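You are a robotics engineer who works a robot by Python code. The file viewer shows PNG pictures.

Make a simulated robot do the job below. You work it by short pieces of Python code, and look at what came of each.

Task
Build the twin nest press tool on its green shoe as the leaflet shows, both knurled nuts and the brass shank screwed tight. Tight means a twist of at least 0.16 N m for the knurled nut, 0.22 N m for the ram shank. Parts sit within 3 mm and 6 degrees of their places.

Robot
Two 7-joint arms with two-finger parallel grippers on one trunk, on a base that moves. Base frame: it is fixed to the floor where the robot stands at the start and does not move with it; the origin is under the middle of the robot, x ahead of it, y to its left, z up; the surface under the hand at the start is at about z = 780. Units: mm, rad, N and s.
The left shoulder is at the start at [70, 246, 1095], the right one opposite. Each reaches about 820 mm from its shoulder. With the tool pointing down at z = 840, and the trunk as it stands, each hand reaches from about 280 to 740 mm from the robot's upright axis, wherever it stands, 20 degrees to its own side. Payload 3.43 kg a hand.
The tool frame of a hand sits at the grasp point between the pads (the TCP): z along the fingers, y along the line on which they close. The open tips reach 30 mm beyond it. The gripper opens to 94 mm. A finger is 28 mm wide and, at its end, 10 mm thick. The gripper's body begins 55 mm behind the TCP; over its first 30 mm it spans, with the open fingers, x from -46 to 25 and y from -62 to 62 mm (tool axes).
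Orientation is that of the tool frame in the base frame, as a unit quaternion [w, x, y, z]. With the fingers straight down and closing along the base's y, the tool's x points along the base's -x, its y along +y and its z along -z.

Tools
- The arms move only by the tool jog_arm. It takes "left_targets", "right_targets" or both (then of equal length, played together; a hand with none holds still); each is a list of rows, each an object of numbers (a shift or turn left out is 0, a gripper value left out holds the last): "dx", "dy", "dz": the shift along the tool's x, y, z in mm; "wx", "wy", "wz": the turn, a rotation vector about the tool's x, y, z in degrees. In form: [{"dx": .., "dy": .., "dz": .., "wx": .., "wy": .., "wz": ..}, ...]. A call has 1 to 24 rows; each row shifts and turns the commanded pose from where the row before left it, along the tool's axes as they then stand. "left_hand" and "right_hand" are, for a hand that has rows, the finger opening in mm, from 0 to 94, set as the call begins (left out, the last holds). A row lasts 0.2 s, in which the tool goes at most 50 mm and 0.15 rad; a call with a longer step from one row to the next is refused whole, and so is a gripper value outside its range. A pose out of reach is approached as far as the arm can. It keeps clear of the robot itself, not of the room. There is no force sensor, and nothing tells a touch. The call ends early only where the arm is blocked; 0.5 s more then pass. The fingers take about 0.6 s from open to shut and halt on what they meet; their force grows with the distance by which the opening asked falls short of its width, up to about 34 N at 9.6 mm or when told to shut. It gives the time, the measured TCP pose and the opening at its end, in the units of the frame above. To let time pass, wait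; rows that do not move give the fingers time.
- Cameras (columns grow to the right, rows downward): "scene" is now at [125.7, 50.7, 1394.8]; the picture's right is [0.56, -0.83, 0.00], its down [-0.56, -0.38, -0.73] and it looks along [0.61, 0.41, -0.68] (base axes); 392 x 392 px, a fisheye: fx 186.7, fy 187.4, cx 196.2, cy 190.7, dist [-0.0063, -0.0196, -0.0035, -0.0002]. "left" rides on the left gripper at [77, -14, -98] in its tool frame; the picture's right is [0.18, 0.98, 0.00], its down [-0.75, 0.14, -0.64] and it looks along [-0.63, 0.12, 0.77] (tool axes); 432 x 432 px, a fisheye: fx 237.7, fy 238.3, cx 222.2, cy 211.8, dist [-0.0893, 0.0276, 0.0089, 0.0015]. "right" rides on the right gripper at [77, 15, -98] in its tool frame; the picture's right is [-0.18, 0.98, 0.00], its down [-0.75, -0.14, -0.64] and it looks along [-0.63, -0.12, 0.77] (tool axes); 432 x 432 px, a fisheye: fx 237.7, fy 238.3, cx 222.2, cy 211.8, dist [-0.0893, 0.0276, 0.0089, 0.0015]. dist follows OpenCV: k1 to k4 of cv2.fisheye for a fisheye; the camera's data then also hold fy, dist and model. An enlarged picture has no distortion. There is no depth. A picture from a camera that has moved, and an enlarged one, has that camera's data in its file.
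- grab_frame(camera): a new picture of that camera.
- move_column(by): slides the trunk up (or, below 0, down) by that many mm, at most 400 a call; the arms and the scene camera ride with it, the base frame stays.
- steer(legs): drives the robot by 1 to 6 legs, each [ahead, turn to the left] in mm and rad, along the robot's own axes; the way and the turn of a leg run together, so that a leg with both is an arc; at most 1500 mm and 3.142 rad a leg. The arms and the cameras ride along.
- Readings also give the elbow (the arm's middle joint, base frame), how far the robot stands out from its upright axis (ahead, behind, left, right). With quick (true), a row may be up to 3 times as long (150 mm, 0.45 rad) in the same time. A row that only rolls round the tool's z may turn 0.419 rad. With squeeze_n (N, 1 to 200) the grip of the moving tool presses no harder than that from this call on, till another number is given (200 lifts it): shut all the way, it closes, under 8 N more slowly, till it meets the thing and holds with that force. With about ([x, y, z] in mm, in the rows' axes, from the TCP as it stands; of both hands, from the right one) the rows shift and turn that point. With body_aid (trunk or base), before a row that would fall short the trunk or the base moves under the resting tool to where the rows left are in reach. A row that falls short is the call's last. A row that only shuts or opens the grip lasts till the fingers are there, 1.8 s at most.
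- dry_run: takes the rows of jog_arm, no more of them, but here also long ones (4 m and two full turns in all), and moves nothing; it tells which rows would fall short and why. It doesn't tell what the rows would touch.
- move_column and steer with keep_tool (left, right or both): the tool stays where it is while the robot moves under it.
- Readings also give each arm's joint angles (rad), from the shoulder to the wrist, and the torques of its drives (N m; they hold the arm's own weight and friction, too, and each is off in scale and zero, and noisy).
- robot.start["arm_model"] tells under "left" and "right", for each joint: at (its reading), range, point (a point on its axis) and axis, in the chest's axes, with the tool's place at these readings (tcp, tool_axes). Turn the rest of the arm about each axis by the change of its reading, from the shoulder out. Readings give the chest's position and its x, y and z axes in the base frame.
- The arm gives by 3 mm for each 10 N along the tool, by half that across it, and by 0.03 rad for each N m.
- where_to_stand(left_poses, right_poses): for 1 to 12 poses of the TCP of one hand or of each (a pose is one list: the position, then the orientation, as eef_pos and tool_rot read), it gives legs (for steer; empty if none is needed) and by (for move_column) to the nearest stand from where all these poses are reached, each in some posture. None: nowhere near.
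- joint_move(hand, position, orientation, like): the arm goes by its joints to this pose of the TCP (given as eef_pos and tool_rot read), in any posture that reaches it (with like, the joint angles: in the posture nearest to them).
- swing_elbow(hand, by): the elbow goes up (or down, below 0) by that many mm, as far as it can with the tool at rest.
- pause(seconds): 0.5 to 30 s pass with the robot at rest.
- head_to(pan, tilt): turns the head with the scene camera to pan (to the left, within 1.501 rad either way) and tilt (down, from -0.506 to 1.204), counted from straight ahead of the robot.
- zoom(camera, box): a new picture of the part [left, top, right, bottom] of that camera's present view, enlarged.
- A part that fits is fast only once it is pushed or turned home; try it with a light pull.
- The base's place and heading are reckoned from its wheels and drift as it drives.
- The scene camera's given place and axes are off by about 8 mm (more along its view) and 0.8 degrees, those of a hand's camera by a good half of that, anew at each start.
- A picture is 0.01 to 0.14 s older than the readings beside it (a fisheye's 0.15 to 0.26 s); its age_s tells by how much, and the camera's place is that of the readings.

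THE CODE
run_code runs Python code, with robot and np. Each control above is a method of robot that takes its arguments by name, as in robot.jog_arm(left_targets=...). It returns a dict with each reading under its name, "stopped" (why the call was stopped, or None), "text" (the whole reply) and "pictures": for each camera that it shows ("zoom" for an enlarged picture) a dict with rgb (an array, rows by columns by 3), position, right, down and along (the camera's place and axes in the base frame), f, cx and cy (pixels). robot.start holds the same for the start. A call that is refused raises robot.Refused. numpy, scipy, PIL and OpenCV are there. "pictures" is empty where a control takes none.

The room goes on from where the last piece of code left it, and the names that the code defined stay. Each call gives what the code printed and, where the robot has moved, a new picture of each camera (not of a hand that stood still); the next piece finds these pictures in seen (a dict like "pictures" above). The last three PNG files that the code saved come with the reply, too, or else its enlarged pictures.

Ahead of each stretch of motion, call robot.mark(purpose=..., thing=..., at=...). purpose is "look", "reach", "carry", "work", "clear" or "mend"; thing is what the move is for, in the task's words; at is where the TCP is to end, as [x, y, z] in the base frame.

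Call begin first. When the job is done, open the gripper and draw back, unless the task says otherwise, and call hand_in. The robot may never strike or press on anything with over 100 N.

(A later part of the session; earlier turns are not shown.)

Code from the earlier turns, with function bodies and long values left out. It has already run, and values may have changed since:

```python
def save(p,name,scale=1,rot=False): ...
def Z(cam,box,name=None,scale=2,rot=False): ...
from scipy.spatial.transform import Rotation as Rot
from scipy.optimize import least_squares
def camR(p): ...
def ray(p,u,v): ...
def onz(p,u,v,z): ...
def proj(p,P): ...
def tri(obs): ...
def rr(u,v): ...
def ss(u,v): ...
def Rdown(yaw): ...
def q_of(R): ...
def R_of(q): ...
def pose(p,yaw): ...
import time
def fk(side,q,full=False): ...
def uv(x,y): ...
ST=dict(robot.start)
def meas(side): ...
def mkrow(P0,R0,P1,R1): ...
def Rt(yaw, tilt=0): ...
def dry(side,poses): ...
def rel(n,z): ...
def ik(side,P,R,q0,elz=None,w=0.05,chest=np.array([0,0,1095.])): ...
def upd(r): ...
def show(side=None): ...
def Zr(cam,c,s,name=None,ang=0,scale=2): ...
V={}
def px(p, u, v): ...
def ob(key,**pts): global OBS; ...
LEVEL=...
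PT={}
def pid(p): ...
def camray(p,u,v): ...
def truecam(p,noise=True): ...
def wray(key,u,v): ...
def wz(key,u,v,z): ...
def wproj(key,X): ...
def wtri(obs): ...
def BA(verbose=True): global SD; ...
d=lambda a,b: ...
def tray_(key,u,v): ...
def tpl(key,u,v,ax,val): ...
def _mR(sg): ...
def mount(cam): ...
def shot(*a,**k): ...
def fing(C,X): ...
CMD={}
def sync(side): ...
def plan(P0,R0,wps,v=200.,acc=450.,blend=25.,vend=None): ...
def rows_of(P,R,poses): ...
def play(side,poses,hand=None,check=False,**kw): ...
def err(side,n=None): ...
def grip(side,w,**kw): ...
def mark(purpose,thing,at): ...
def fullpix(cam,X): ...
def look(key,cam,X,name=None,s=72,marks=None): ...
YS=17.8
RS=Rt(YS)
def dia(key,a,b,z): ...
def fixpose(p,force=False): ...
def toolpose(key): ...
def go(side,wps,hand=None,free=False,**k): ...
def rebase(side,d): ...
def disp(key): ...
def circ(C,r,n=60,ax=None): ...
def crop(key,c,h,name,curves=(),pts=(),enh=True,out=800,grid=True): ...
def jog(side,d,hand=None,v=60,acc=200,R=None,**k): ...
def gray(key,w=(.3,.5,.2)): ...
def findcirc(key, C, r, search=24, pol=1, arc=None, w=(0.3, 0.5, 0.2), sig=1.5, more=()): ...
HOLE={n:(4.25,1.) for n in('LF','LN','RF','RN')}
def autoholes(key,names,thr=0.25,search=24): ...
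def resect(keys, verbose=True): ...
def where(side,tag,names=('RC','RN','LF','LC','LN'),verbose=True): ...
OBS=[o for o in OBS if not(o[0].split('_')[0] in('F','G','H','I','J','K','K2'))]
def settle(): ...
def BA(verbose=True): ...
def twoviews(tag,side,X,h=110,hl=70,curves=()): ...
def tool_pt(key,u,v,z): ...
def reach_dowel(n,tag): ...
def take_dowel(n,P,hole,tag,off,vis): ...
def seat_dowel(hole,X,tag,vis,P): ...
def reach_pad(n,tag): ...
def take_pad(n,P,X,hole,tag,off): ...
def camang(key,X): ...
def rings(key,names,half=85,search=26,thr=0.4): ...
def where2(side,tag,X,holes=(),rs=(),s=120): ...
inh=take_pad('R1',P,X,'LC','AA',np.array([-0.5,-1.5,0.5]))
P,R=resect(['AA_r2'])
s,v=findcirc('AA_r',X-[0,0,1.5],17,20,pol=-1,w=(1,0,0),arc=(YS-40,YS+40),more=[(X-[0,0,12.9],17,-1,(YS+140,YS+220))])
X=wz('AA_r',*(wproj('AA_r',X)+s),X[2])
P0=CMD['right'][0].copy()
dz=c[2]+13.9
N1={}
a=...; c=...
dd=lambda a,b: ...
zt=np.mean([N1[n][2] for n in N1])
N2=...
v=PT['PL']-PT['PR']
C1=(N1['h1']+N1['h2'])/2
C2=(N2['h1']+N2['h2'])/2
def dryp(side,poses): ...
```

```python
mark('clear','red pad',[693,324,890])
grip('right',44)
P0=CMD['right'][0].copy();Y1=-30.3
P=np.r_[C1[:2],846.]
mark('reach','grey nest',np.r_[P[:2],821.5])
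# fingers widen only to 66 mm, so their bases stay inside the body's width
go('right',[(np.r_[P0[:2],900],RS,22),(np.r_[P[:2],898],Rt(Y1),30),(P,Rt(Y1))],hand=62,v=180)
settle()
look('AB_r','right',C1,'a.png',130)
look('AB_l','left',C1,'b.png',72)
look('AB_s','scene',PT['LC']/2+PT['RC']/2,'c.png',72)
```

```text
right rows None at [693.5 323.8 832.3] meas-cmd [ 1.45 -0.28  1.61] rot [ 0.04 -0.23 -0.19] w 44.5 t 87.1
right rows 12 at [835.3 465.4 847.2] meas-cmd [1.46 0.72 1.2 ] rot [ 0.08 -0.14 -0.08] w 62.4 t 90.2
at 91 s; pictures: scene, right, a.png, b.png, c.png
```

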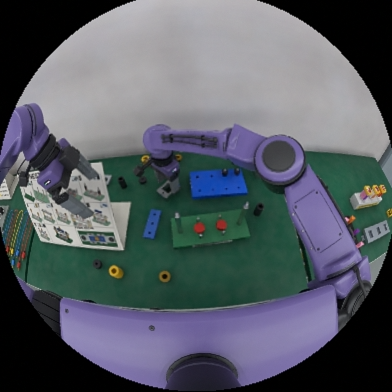

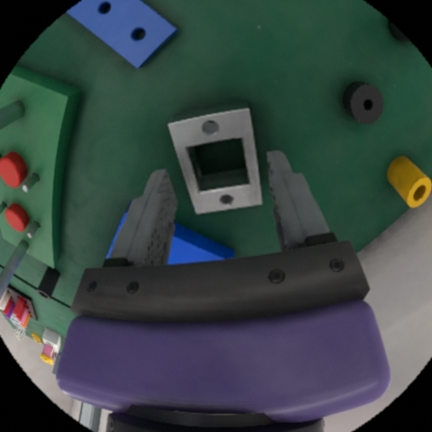

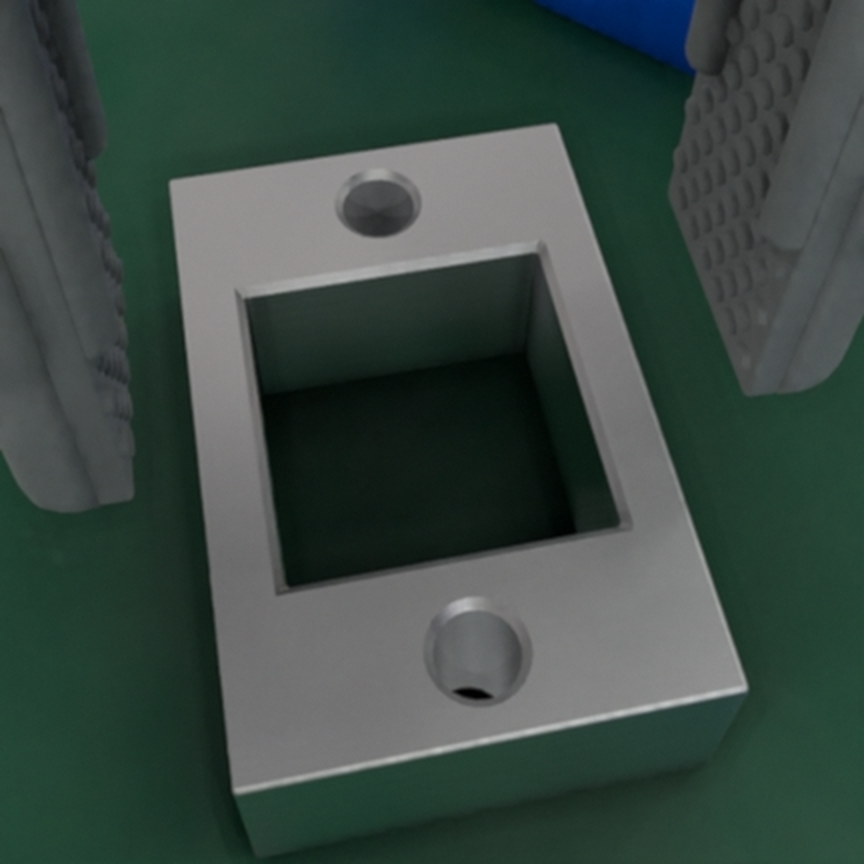

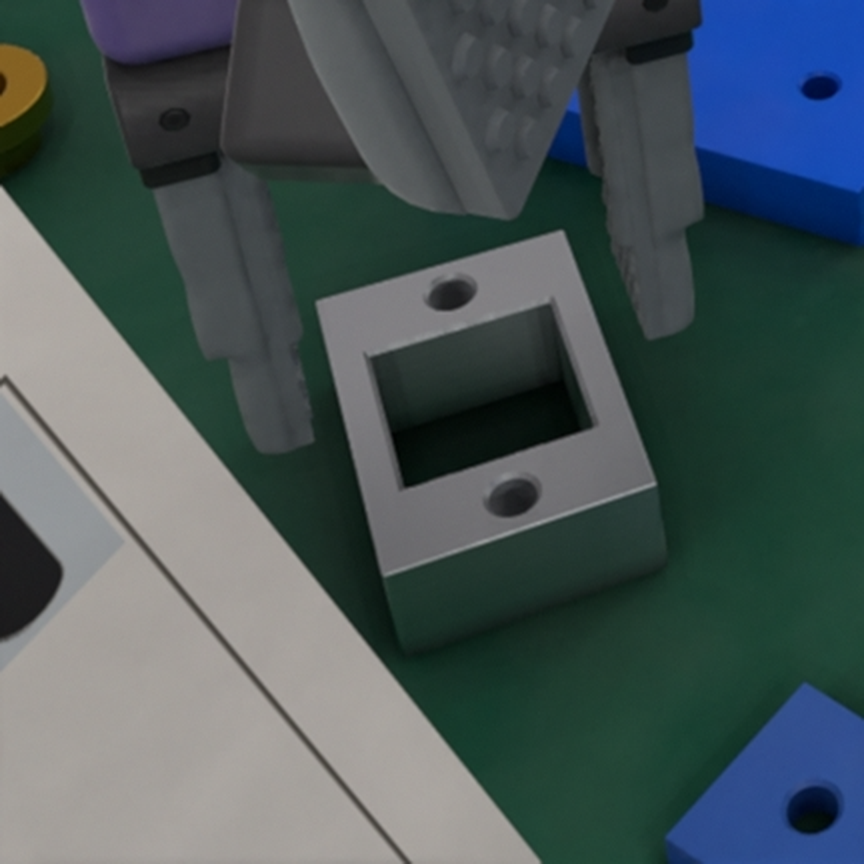

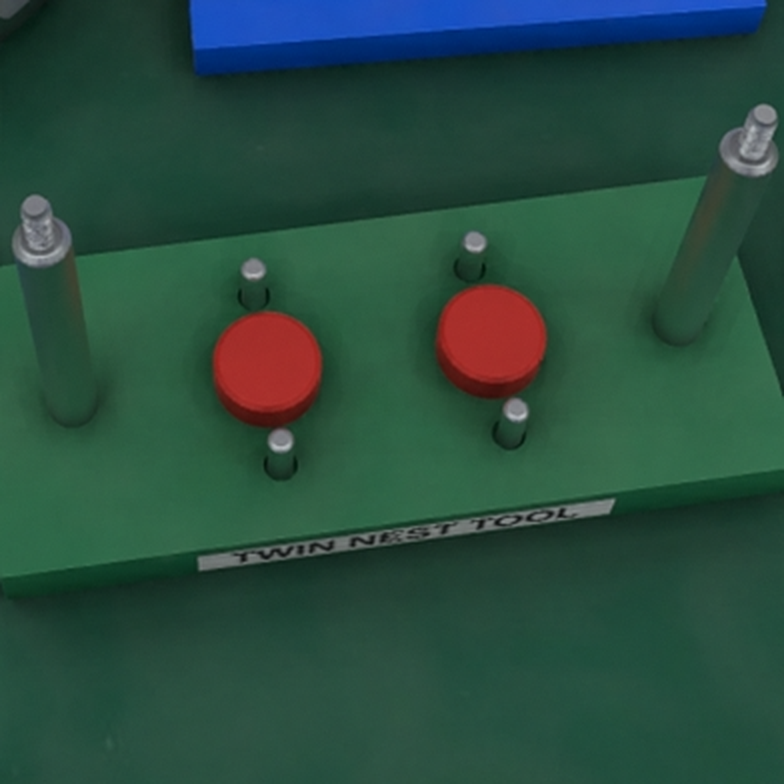

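```python
shot('AB_r_nut','right',(363,102),72);shot('AB_r_yel','right',(396,182),72);shot('AB_r_strap','right',(128,40),80)
ob('AB_r',n1h1=(478,651),n1h2=(378,203),n1c1=(233,792),n1c2=(748,688),n1c3=(556,123),n1c4=(169,181))
ob('AB_l',n1h1=(513,494),n1h2=(450,291),n1c1=(384,575),n1c2=(656,483),n1c3=(563,230),n1c4=(315,301))
for n,a,b,c in [('h1',(461,294),(346,463),(373,716)),('h2',(690,89),(679,220),(605,579)),('c1',(382,246),(218,412),(282,638)),('c2',(456,443),(364,622),(392,851)),('c3',(769,120),(806,260),(705,655)),('c4',(672,15),(642,128),(579,470))]:
    ob('Z_r_nest1',**{'n1'+n:a});ob('S_r_nest1',**{'n1'+n:b});ob('s1_far',**{'n1'+n:c})
LEVEL+=[['n1h1','n1h2'],['n1c1','n1c2','n1c3','n1c4']]
OBS=[o for o in OBS if not(o[0]=='W_l' and o[1]=='RF')]
t0=time.time();BA();print(time.time()-t0)
for n in ['LF','LN','RF','RN','PL','PR','T1','n1h1','n1h2']: print(n,PT[n],SD[n])
P,R=toolpose('AB_r');C1=(PT['n1h1']+PT['n1h2'])/2;v=R.T@(PT['n1h2']-PT['n1h1'])
print(P,P-CMD['right'][0],'nest in tool',R.T@(C1-P),'yaw err',np.degrees(np.arctan2(v[1],-v[0])))
```

```text
left [ 2.11 -0.21 -6.66] [ 0.19  0.24 -0.32] sd [0.31 0.37 0.9 ] [0.07 0.08 0.1 ]
right [ 2.06 -0.94 -1.88] [ 0.19 -0.06 -0.27] sd [0.28 0.38 0.84] [0.09 0.08 0.07]
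scene [-4.49  3.16 16.95] [-0.06 -0.33  0.14] sd [1.85 1.72 1.67] [0.18 0.18 0.15]
rms mm 0.21 worst [('A_s_shoe', 'PRs', 0.68), ('A_s_tray', 'T3', 0.66), ('s1_tray', 'D3', 0.66), ('A_s_tray', 'T4', 0.57), ('s1_tray', 'D2', 0.55)] chi2 123 n 446
0.41608500480651855
LF [720.42 333.24 800.49] [0.49 0.25 0.72]
LN [665.19 315.62 800.48] [0.5  0.26 0.72]
RF [742.39 264.72 800.52] [0.52 0.27 0.72]
RN [687.13 247.1  800.52] [0.52 0.26 0.73]
PL [673.92 383.47 929.73] [0.46 0.36 0.72]
PR [733.73 197.1  929.72] [0.55 0.32 0.73]
T1 [847.03 348.93 796.69] [0.47 0.25 0.75]
n1h1 [809.01 479.58 804.93] [0.47 0.35 0.8 ]
n1h2 [858.92 450.59 804.92] [0.48 0.32 0.8 ]
[835.25 464.24 847.77] [ 1.42 -0.44  1.77] nest in tool [ 1.56 -0.02 42.85] yaw err 0.2449964865151841
at 91 s; pictures: 355_zoom.png, 356_zoom.png, 357_zoom.png
```

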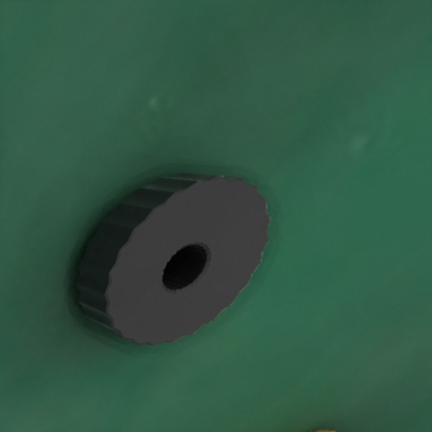

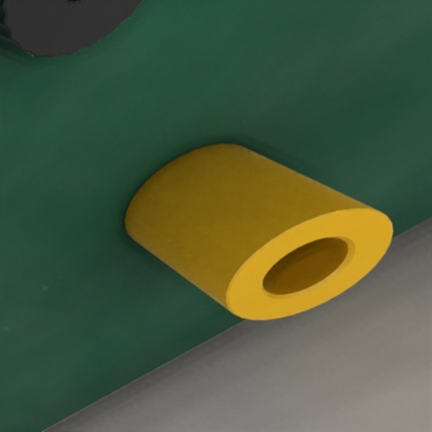

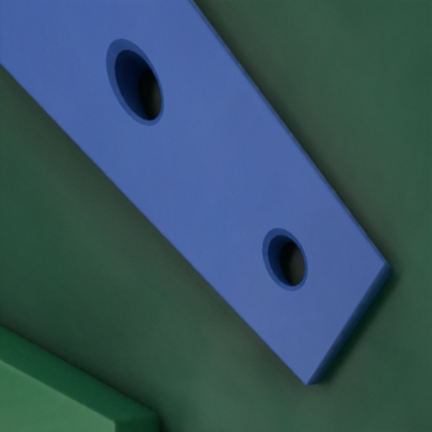

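```python
mark('reach','grey nest',np.r_[C1[:2],821.8])
jog('right',np.r_[C1[:2],821.8]-P,v=60,R=Rt(Y1+0.2));grip('right',0)
look('AC_r','right',C1,'c.png',150)
FW=np.array([np.cos(np.radians(YS)),np.sin(np.radians(YS)),0]);LT=np.array([-FW[1],FW[0],0])
P0=CMD['right'][0].copy()
Q=np.r_[PT['LC'][:2],866.]-1.5*LT+[-0.7,0,0]
mark('carry','grey nest',np.r_[Q[:2],842])
go('right',[(np.r_[P0[:2],860],None,25),(np.r_[(Q+95*FW)[:2],900],RS,35),(np.r_[Q[:2],897],RS,22),(Q,RS)],v=170)
settle()
look('AC_r1','right',PT['LC']+[0,0,35],'a.png',160)
look('AC_l','left',PT['LC']+[0,0,25],'b.png',72)
look('AC_r2','right',PT['RC']+[0,0,5],None,110)
```

```text
right rows 4 at [834.8 465.5 820.8] meas-cmd [ 2.25 -0.02  0.77] rot [ 0.08 -0.14 -0.28] w 62.4 t 91.8
right rows None at [834.7 465.4 820.6] meas-cmd [ 2.15 -0.12  0.57] rot [ 0.19 -0.17 -0.03] w 51.8 t 92.8
right rows 13 at [695.  323.5 865.3] meas-cmd [ 2.47  0.54 -0.7 ] rot [ 0.36 -0.06  0.15] w 51.8 t 96.0
at 97 s; pictures: scene, right, c.png, a.png, b.png
```

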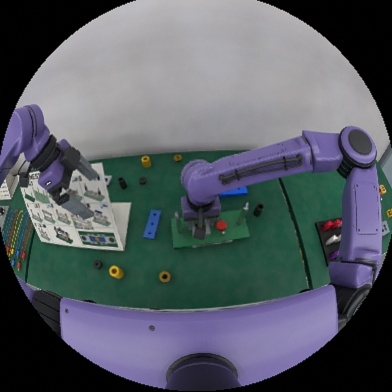

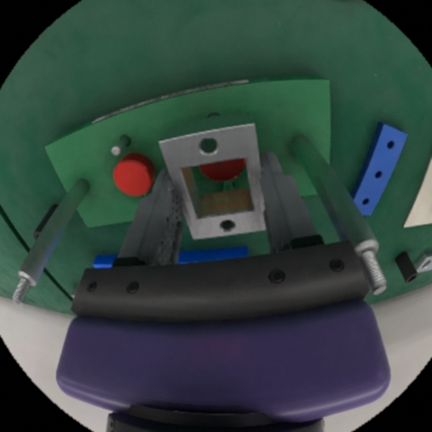

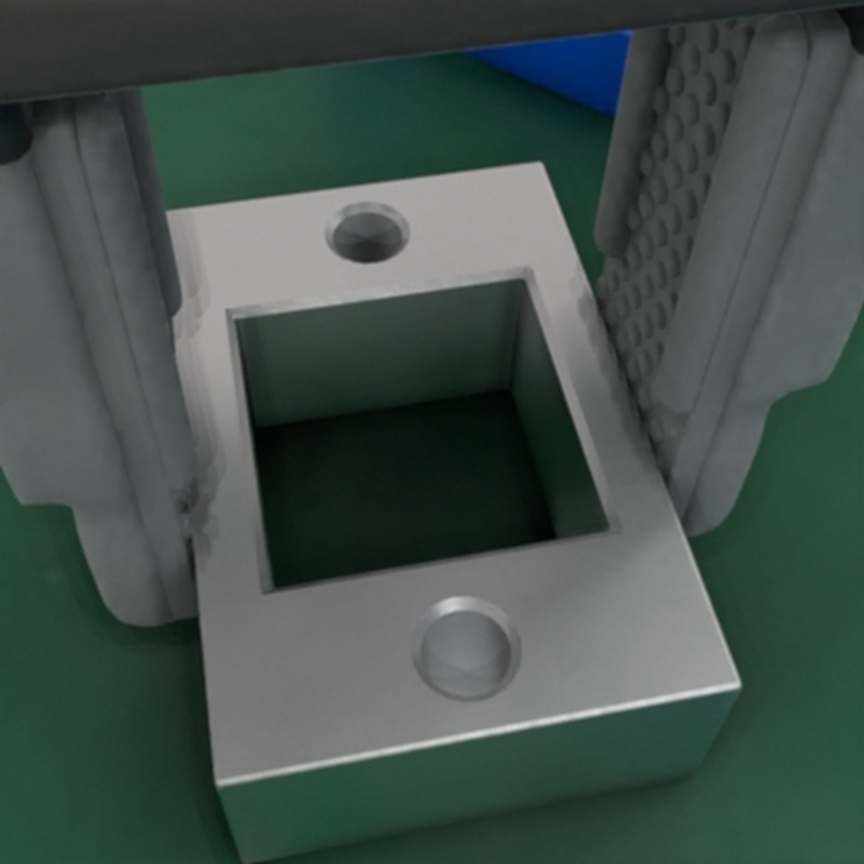

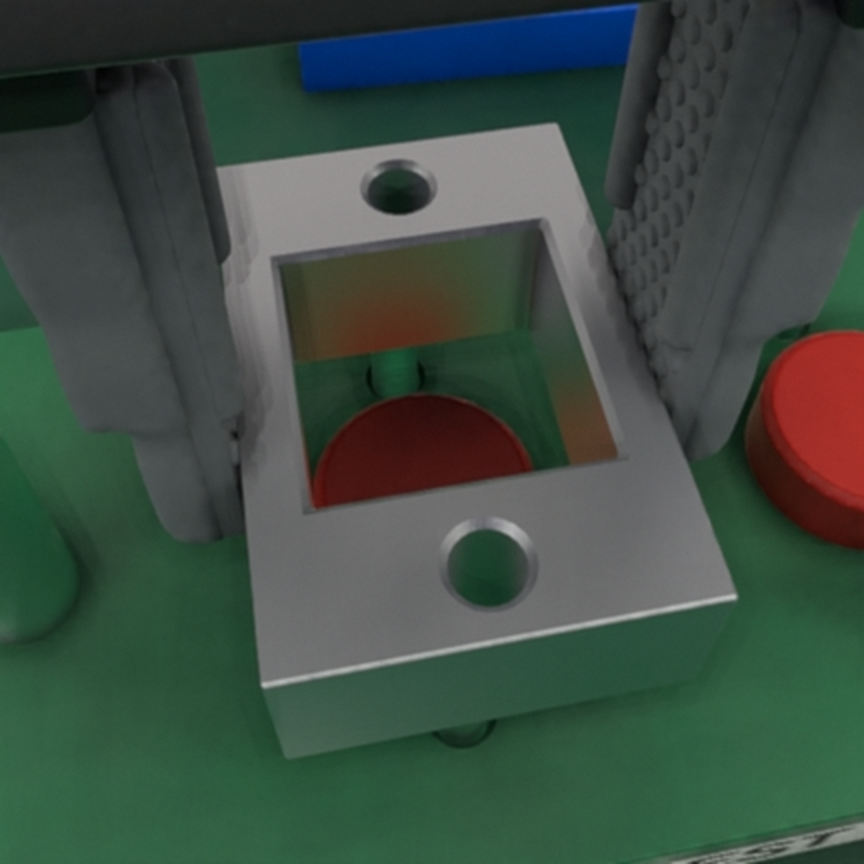

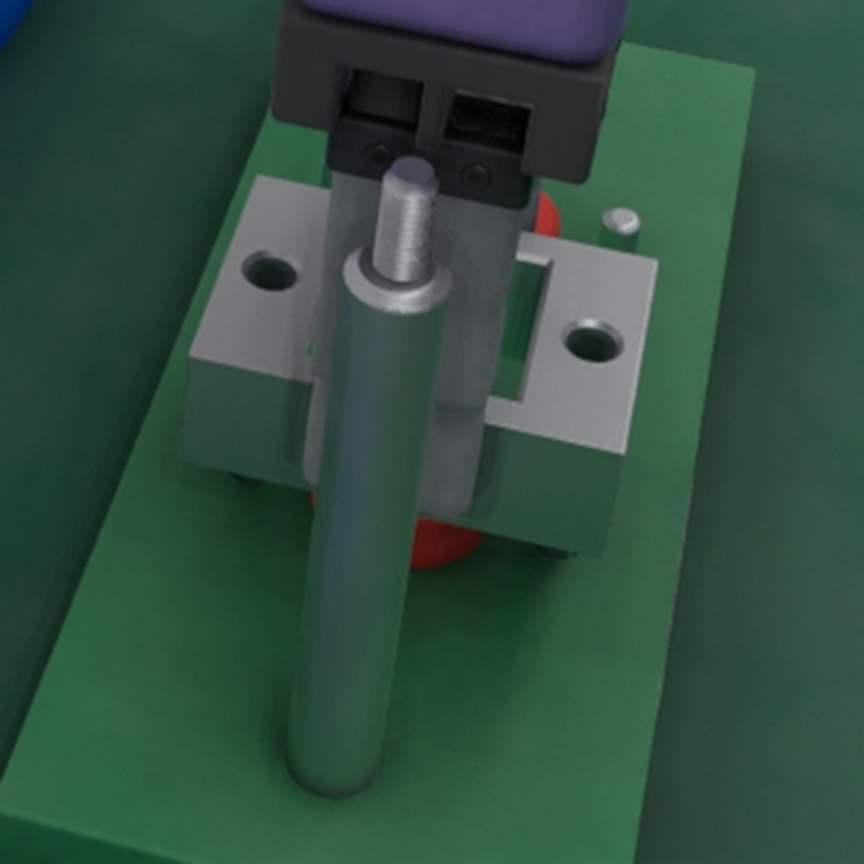

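```python
def fitbody(model,obs,P0,R0,sigrot=0.03):
    def f(x):
        R=Rot.from_rotvec(x[3:]).as_matrix()@R0;r=[]
        for k,n,u,v in obs:
            o,d=wray(k,u,v);w=P0+x[:3]+R@np.array(model[n],float)-o;r+=list((w/np.linalg.norm(w)-d)/0.001)
        return r+list(x[3:5]/sigrot)
    s=least_squares(f,np.zeros(6),x_scale=[1,1,1,.01,.01,.01]);x=s.x
    R=Rot.from_rotvec(x[3:]).as_matrix()@R0;e=Rot.from_matrix(R).as_euler('ZYX',degrees=True)
    print('body',P0+x[:3],'yaw,pitch,roll',e,'chi2 %.1f'%(2*s.cost),'n',len(obs))
    return P0+x[:3],R
Rz=lambda y:Rot.from_euler('z',y,degrees=True).as_matrix()
NEST=dict(h1=(-28.95,0,0),h2=(28.95,0,0),c1=(-37.8,25.8,-.1),c2=(-37.8,-25.8,-.1),c3=(37.8,-25.8,-.1),c4=(37.8,25.8,-.1))
rings('AC_r2',['RF','RN']);resect(['AC_r2']);rings('AC_r1',['LN'],half=55,search=10);P,R=resect(['AC_r2'])
ob('AC_l',PL=(410,173),sNR=(754,69),PLs=(398,279));resect(['AC_l'],False)
o1=[('AC_r1',n,*a) for n,a in dict(h1=(489,563),h2=(399,186),c1=(262,685),c2=(737,597),c3=(557,123)).items()]
o2=[('AC_l',n,*a) for n,a in dict(h2=(270,269),h1=(592,339),c3=(257,175),c4=(190,355),c1=(624,452),c2=(657,259)).items()]
fitbody(NEST,o1,P-[0,0,17],Rz(YS));fitbody(NEST,o2,P-[0,0,17],Rz(YS))
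B,RB=fitbody(NEST,o1+o2,P-[0,0,17],Rz(YS))
for n,h in (('h1','LN'),('h2','LF')): print(n,PT[h]-(B+RB@(np.array(NEST[n])-[0,0,24])))
print('in tool',R.T@(B-P))
```

```text
AC_r2 RF ring [5.75 2.75] 0.23
AC_r2 RN ring [-3.    3.75] 0.65
resect right [693.44 322.92 865.34] n 1 chi2 0.6 true-cmd [ 0.91 -0.05 -0.66]
AC_r1 LN ring [-0.5   0.75] 0.53
resect right [693.55 322.85 865.24] n 2 chi2 0.8 true-cmd [ 1.02 -0.11 -0.76]
body [693.91 322.84 848.23] yaw,pitch,roll [18.03 -0.26  0.53] chi2 2.5 n 5
body [694.09 321.93 848.2 ] yaw,pitch,roll [18.4  -0.1   0.21] chi2 1.2 n 6
body [693.69 322.82 848.68] yaw,pitch,roll [18.07 -0.04  0.74] chi2 9.3 n 11
h1 [ -0.9    1.48 -24.18]
h2 [ -0.72   1.14 -24.21]
in tool [-0.07 -0.17 16.55]
at 97 s; pictures: none, as the robot has not moved
```

```python
P0=CMD['right'][0].copy();c=np.array([-0.8,1.3]);dz=-24.2;Rn=Rt(YS-0.3)
mark('carry','grey nest',P+[c[0],c[1],dz])
go('right',[(P0+[c[0],c[1],-3],Rn,1.5),(P0+[c[0],c[1],dz-4],Rn)],v=30,acc=150,check=False)
settle();print('expected z',P[2]+dz,ST['right_joint torques'])
look('AD_r1','right',PT['LC']+[0,0,15],'a.png',160)
look('AD_l','left',PT['LC']+[0,0,25],'b.png',72)
```

```text
right rows 6 at [694.6 324.3 843.4] meas-cmd [2.87 0.04 5.6 ] rot [ 0.13 -0.1   0.11] w 51.8 t 98.0
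expected z 841.035654004853 [11.74, -0.54, 6.33, -1.77, 0.27, 0.06, 0.12]
at 99 s; pictures: scene, right, a.png, b.png
```

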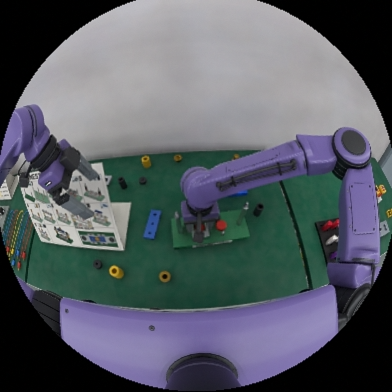

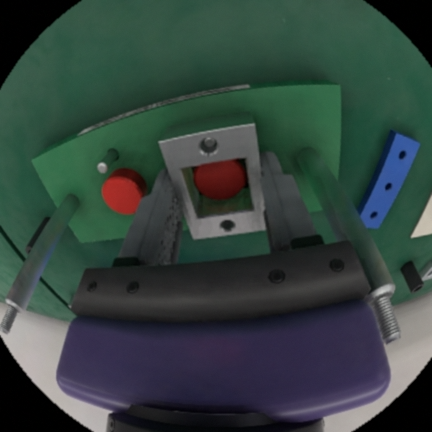

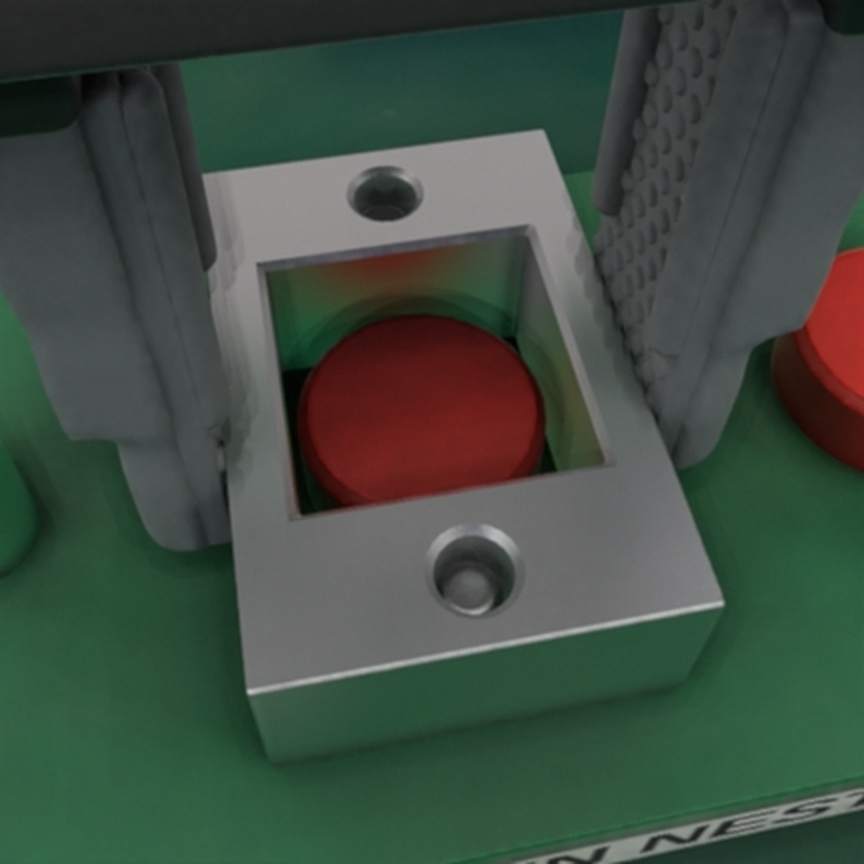

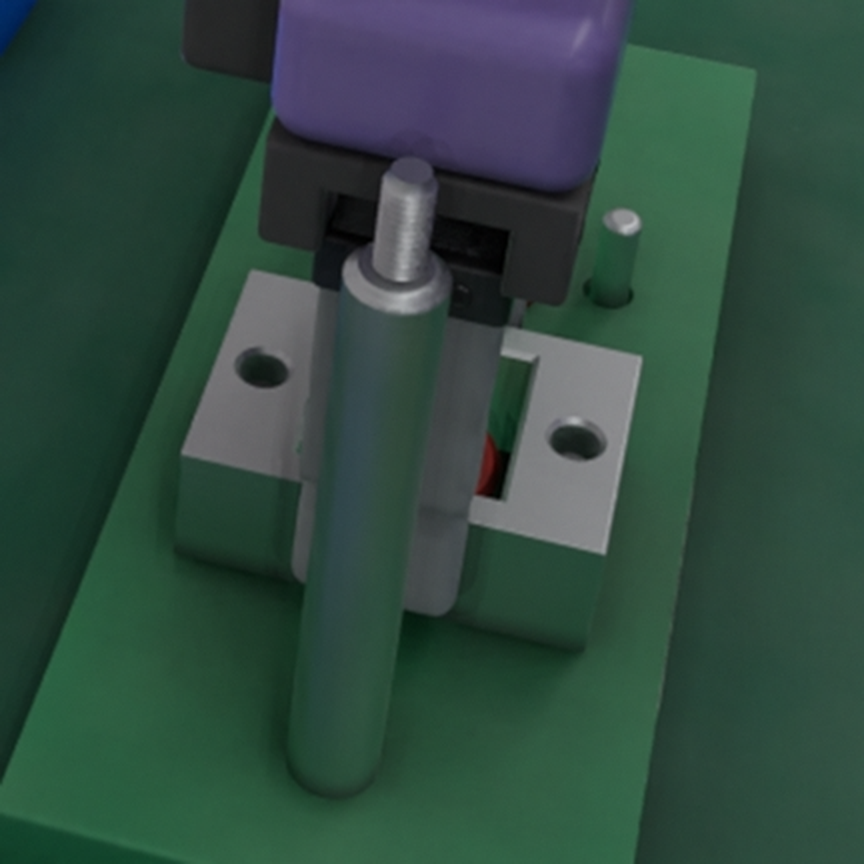

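```python
look('AD_r2','right',PT['RC']+[0,0,5],'c.png',120)
ob('AD_l',PL=(410,174),sNR=(756,70),PLs=(397,280));rings('AD_l',['RN'],search=8);resect(['AD_l'],False)
rings('AD_r2',['RN'])
s,v=findcirc('AD_r2',PT['RC']+[0,0,12.4],17,20,pol=-1,w=(1,0,0),arc=(-130,0));print(s,v)
P,R=resect(['AD_r2'])
o1=[('AD_r1',n,*a) for n,a in dict(h1=(475,570),h2=(385,193),c1=(247,692),c2=(724,603),c3=(543,130)).items()]
o2=[('AD_l',n,*a) for n,a in dict(h2=(262,366),h1=(577,437),c3=(251,270),c4=(182,455),c1=(606,552),c2=(642,355)).items()]
B,RB=fitbody(NEST,o1+o2,P-[0,0,17],Rz(YS));print(B-PT['LC'],R.T@(B-P))
```

```text
AD_l RN ring [4.75 0.75] 0.60
AD_r2 RN ring [-1.  -5.5] 0.64
[-1.  -3.5] 0.797592373825539
resect right [692.52 324.41 843.03] n 1 chi2 0.7 true-cmd [0.79 0.15 5.23]
body [692.6  324.39 826.61] yaw,pitch,roll [17.69  0.34  0.53] chi2 12.8 n 11
[-0.17 -0.01 26.13] [-0.03 -0.09 16.42]
at 99 s; pictures: c.png
```

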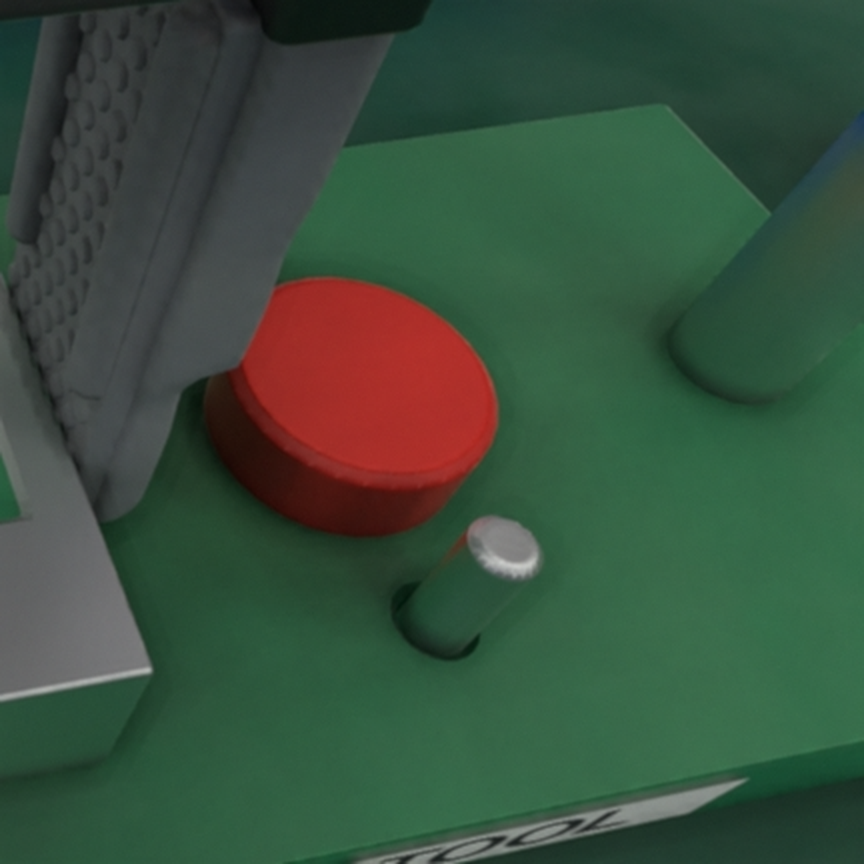

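```python
def height_on(key,u,v,XY):
    o,d=wray(key,u,v);t=((np.array(XY[:2])-o[:2])@d[:2])/(d[:2]@d[:2]);X=o+t*d;return X[2],np.linalg.norm(X[:2]-XY[:2])
for k,n,a in [('AD_r1','c1',(270,763)),('AD_l','c4',(175,553)),('AD_l','c1',(585,650))]:
    print(height_on(k,*a,B+RB@NEST[n]))
print('on table',height_on('AB_l',406,654,PT['n1c1']),height_on('AB_l',666,566,PT['n1c2']),height_on('S_r_nest1',846,323,PT['n1c3']))
print('shoe foot',height_on('A_l_shoe',89,742,PT['sFL']),'tray foot',height_on('A_l_tray',419,804,PT['tNL']))
```

```text
(np.float64(802.1661978918185), np.float64(0.008045747185116272))
(np.float64(801.3326540437156), np.float64(0.41617692214005975))
(np.float64(802.4073406085453), np.float64(0.032577427803911284))
on table (np.float64(780.3337071481435), np.float64(0.49859308567334204)) (np.float64(779.2500203579699), np.float64(0.3101844963988961)) (np.float64(781.9409329882322), np.float64(0.43352618038975443))
shoe foot (np.float64(777.5341914225266), np.float64(0.49312615628695955)) tray foot (np.float64(779.2141301310787), np.float64(0.15131393874603993))
at 99 s; pictures: none, as the robot has not moved
```

```python
mark('clear','grey nest',[693,324,900])
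grip('right',62)
P0=CMD['right'][0].copy();Y2=24.4
P=np.r_[C2[:2],846.]-[1,0,0]
mark('reach','grey nest',np.r_[P[:2],821.5])
go('right',[(np.r_[P0[:2],902],RS,22),(np.r_[P[:2],895],Rt(Y2),35),(P,Rt(Y2))],hand=64,v=190)
settle()
look('AE_r','right',C2,'a.png',130)
look('AE_r2','right',[PT['U2'],PT['T4']],'b.png',120)
look('AE_l','left',PT['LC']+[0,0,25],'c.png',72)
shot('AE_r_sleeve','right',(260,36),72)
```

```text
right rows None at [691.4 322.9 837.9] meas-cmd [-0.33 -1.36  0.1 ] rot [ 0.15 -0.21  0.11] w 61.8 t 99.1
right rows 15 at [1001.4  123.   845.3] meas-cmd [-0.11  1.44 -0.7 ] rot [-0.09 -0.14 -0.05] w 63.7 t 102.7
at 103 s; pictures: scene, right, a.png, b.png, c.png
```

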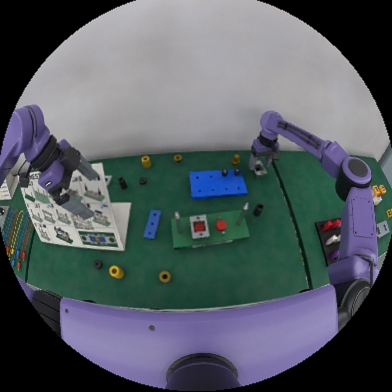

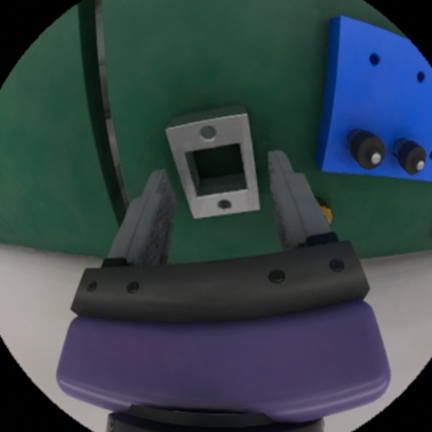

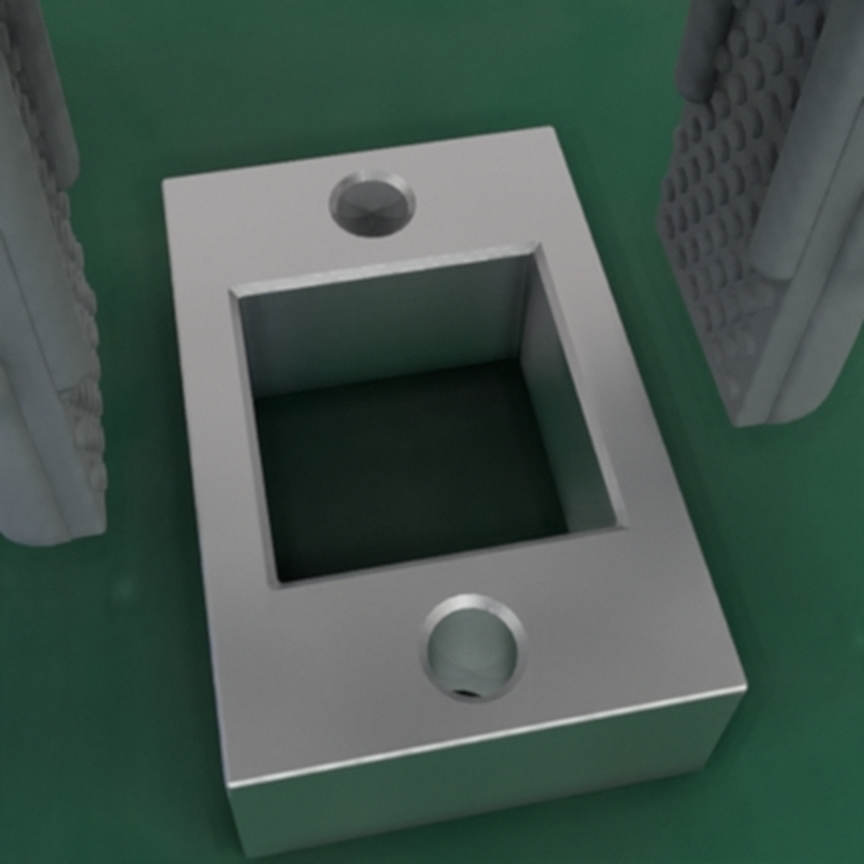

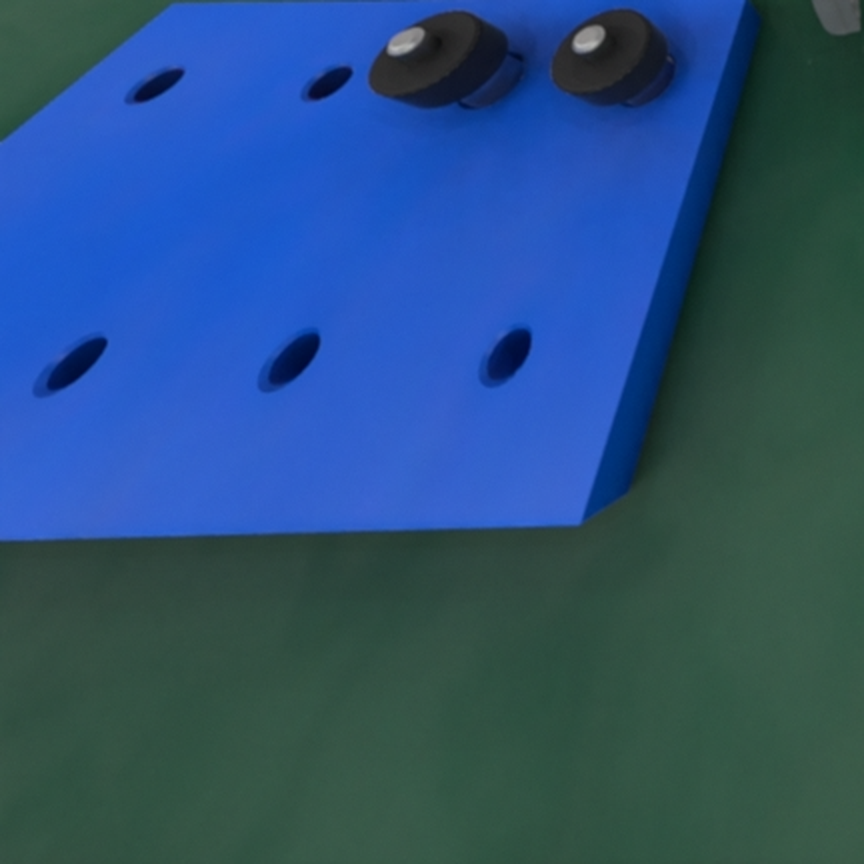

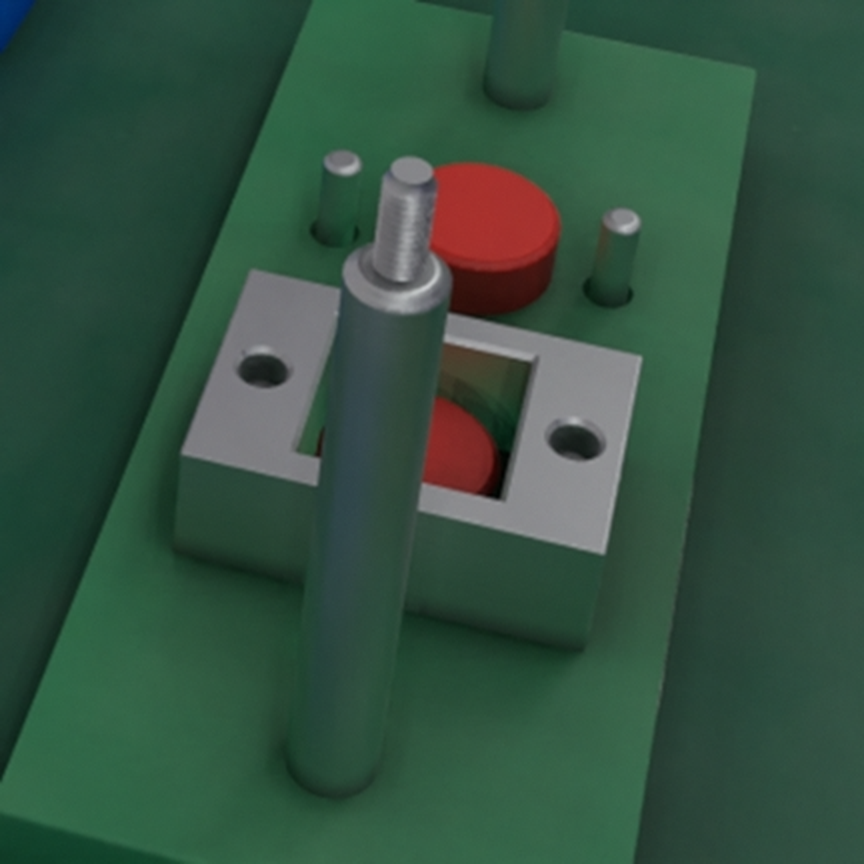

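```python
autoholes('AE_r2',['T2','T3']);HOLE['T4']=(4.5,1.);autoholes('AE_r2',['T4']);ob('AE_r2',U1=(405,41),U2=(588,39),tNR=(582,524))
P,R=resect(['AE_r2'])
o1=[('AE_r',n,*a) for n,a in dict(h1=(473,647),h2=(372,204),c1=(227,785),c2=(748,686),c3=(553,126),c4=(163,180)).items()]
B,RB=fitbody(NEST,o1,C2,Rz(Y2),0.002);print(R.T@(B-P))
yb=Rot.from_matrix(RB).as_euler('ZYX',degrees=True)[0]
mark('reach','grey nest',np.r_[B[:2],821.8])
jog('right',np.r_[B[:2],821.8]-P,v=60,R=Rt(yb));grip('right',0)
P0=CMD['right'][0].copy()
Q=np.r_[PT['RC'][:2],868.]+1.0*LT+[-1.0,0,0]
mark('carry','grey nest',np.r_[Q[:2],843])
go('right',[(np.r_[P0[:2],890],None,35),(np.r_[(Q+100*FW)[:2],900],RS,40),(np.r_[Q[:2],898],RS,22),(Q,RS)],v=180)
settle()
look('AF_r1','right',PT['RC']+[0,0,35],'a.png',160)
look('AF_l','left',PT['RC']+[0,0,25],'b.png',72)
look('AF_r2','right',PT['LC']+[0,0,25],'c.png',130)
```

```text
AE_r2 T2 shift [ 4.25 -0.5 ] score 0.73 px [ 69.97 363.48]
AE_r2 T3 shift [ 4.25 -1.5 ] score 0.72 px [289.25 358.67]
AE_r2 T4 shift [ 3.5  -1.75] score 0.71 px [505.71 354.58]
resect right [1000.4   123.59  845.22] n 6 chi2 28.4 true-cmd [-1.11  2.03 -0.78]
body [1002.49  122.07  804.31] yaw,pitch,roll [24.26  0.07 -0.03] chi2 5.9 n 6
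[-1.3  -2.18 40.92]
right rows 4 at [1003.6  120.4  822.5] meas-cmd [ 0.    0.37 -0.08] rot [-0.09 -0.14  0.09] w 63.7 t 104.3
right rows None at [1003.4  120.3  822.4] meas-cmd [-0.2   0.27 -0.18] rot [ 0.02 -0.11  0.23] w 51.6 t 105.5
right rows 14 at [714.6 256.7 868.4] meas-cmd [ 1.2  -0.11  0.4 ] rot [0.08 0.24 0.03] w 51.6 t 108.9
at 109 s; pictures: scene, right, a.png, b.png, c.png
```

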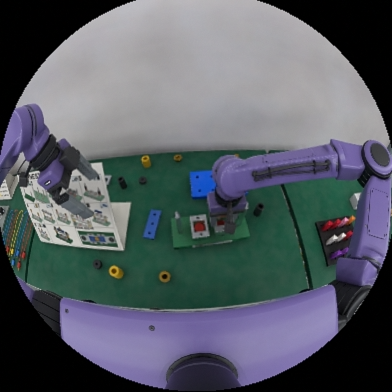

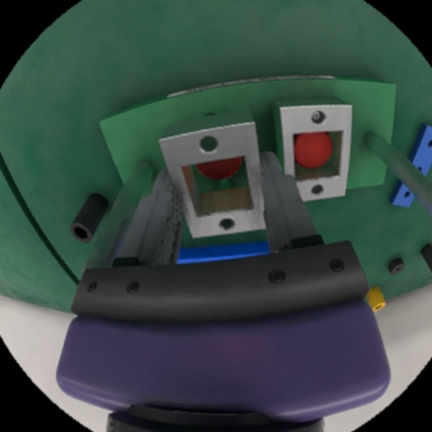

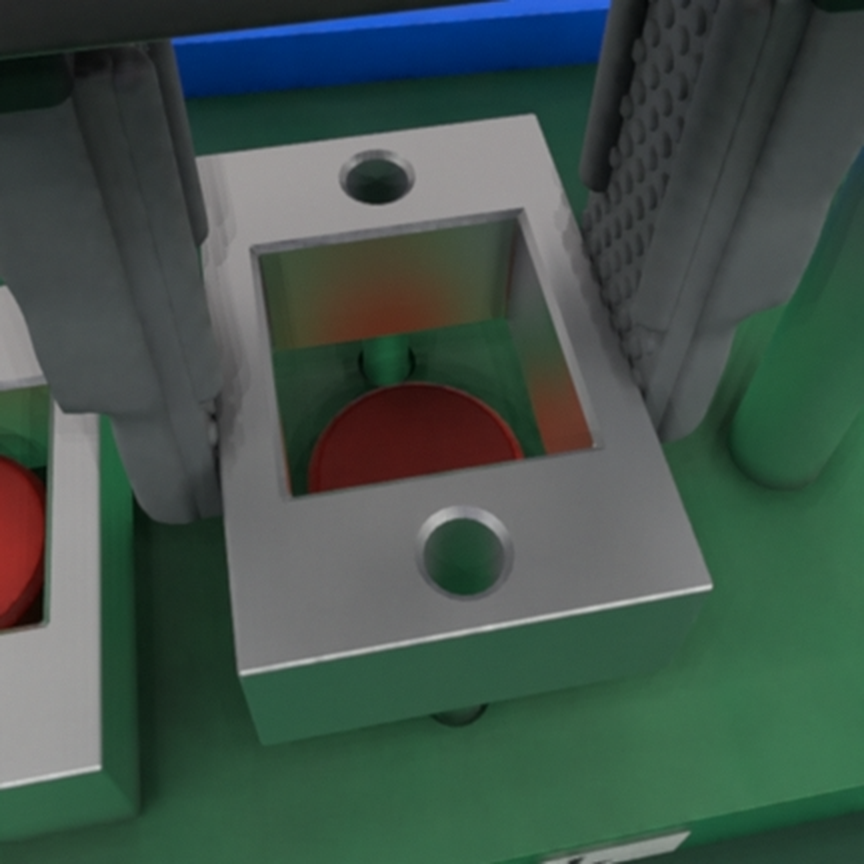

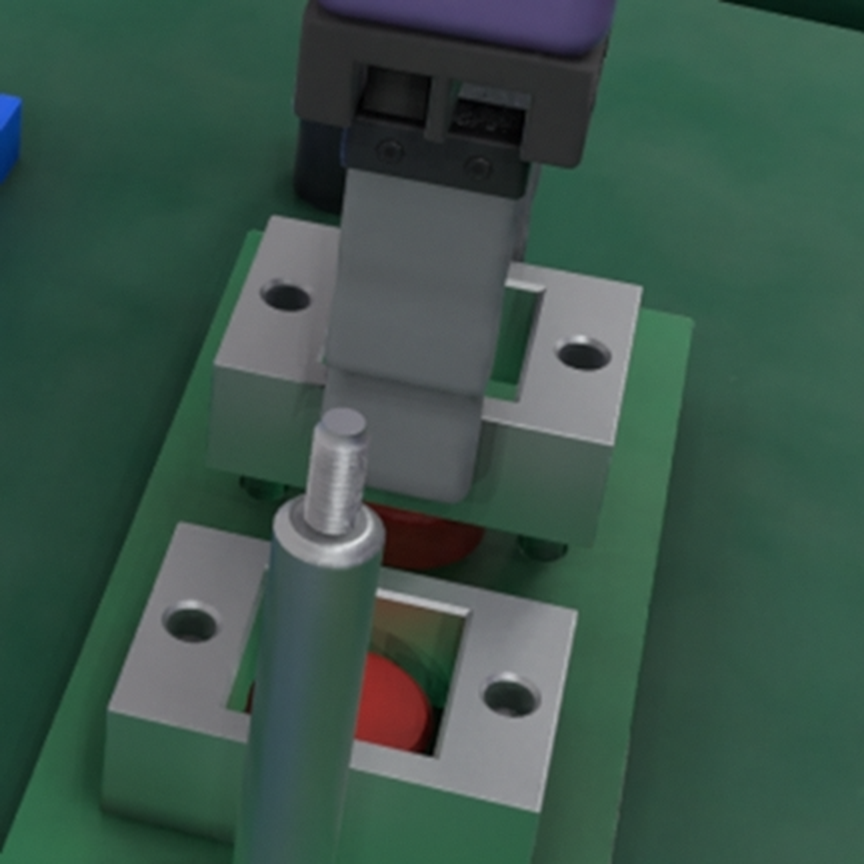

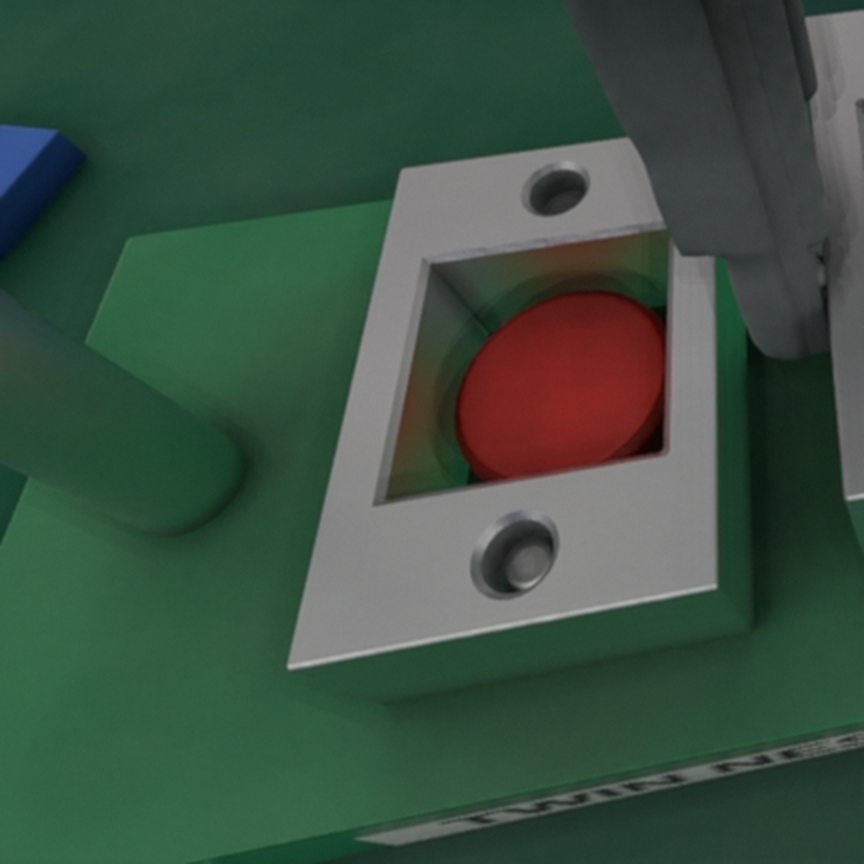

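```python
ob('AE_l',PL=(411,171),PLs=(397,280),sNR=(756,70),Lh2=(263,366),Lh1=(576,438),Lc3=(252,270),Lc4=(182,455),Lc1=(605,552),Lc2=(642,355));rings('AE_l',['RN','RF'],search=8)
ob('AF_l',PL=(343,422),PLs=(329,530),sNR=(694,317),sFR=(250,231),Lh2=(191,620),Lh1=(511,694),Lc3=(180,522),Lc4=(109,709),Lc1=(540,810),Lc2=(578,609))
ob('AF_r2',Lh1=(515,554),Lh2=(556,188),Lc1=(288,668),Lc2=(718,588),Lc4=(401,169),sFL=(127,238))
LEVEL+=[['Lh1','Lh2'],['Lc1','Lc2','Lc3','Lc4']]
OBS=[o for o in OBS if not(o[0]=='AE_r2' and o[1] in('U1','U2'))]
BA()
rings('AF_r1',['RN'],half=55,search=10);rings('AF_r1',['RF'],half=100,search=10);P,R=resect(['AF_r2'])
print(PT['Lh1']-PT['LN'],PT['Lh2']-PT['LF'])
o1=[('AF_r1',n,*a) for n,a in dict(h1=(464,552),h2=(377,176),c1=(239,673),c2=(712,586),c3=(536,114)).items()]
o2=[('AF_l',n,*a) for n,a in dict(h2=(285,294),h1=(583,352),c3=(272,215),c4=(215,364),c1=(613,442),c2=(642,286)).items()]
fitbody(NEST,o1,P-[0,0,17],Rz(YS));fitbody(NEST,o2,P-[0,0,17],Rz(YS))
B,RB=fitbody(NEST,o1+o2,P-[0,0,17],Rz(YS))
for n,h in (('h1','RN'),('h2','RF')): print(n,PT[h]-(B+RB@(np.array(NEST[n])-[0,0,26])))
print('in tool',R.T@(B-P))
```

```text
AE_l RN ring [0.25 1.25] 0.64
AE_l RF ring [0.5  2.25] 0.50
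left [ 2.08 -0.32 -6.96] [ 0.16  0.24 -0.28] sd [0.29 0.36 0.85] [0.06 0.07 0.09]
right [ 2.14 -0.84 -2.06] [ 0.19 -0.09 -0.27] sd [0.25 0.37 0.79] [0.09 0.07 0.06]
scene [-4.96  3.06 16.5 ] [-0.07 -0.29  0.14] sd [1.81 1.68 1.62] [0.17 0.18 0.15]
rms mm 0.21 worst [('AF_l', 'sFR', 0.79), ('A_s_tray', 'T3', 0.71), ('s1_tray', 'D3', 0.64), ('A_s_shoe', 'PRs', 0.64), ('A_s_tray', 'T4', 0.62)] chi2 142 n 528
AF_r1 RN ring [ 1.5  -0.75] 0.48
AF_r1 RF ring [1.  5.5] 0.26
resect right [714.6  257.18 868.37] n 7 chi2 2.7 true-cmd [1.2  0.37 0.37]
[-0.03 -0.25 26.2 ] [ 0.15 -0.26 26.18]
body [714.05 256.81 850.93] yaw,pitch,roll [17.51  0.45 -0.15] chi2 4.7 n 5
body [714.03 256.7  850.81] yaw,pitch,roll [17.86  0.6   0.13] chi2 1.8 n 6
body [714.02 256.82 850.97] yaw,pitch,roll [17.54  0.53 -0.07] chi2 7.6 n 11
h1 [  0.86  -0.89 -24.59]
h2 [  0.93  -0.74 -24.07]
in tool [ 0.61 -0.2  17.39]
at 109 s; pictures: none, as the robot has not moved
```

```python
P0=CMD['right'][0].copy();c=np.array([0.9,-0.8]);dz=-24.3;Rn=Rt(YS+0.2)
mark('carry','grey nest',P+[c[0],c[1],dz])
go('right',[(P0+[c[0],c[1],-3],Rn,1.5),(P0+[c[0],c[1],dz-3.5],Rn)],v=30,acc=150,check=False)
print('expected z',P[2]+dz,ST['right_joint torques'])
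save(V['A_r_sleeve'],'a.png',2,True)
look('AG_s_slR','scene',[805,122,800],'b.png',65)
look('AG_s_slL','scene',[850,640,800],'c.png',65)
```

```text
right rows 6 at [715.5 256.4 843.6] meas-cmd [1.2  0.39 3.4 ] rot [ 0.11  0.02 -0.28] w 51.6 t 110.9
expected z 844.0656952570688 [11.46, -0.79, 6.59, -2.56, -0.33, 0.02, 0.05]
at 111 s; pictures: scene, right, a.png, b.png, c.png
```

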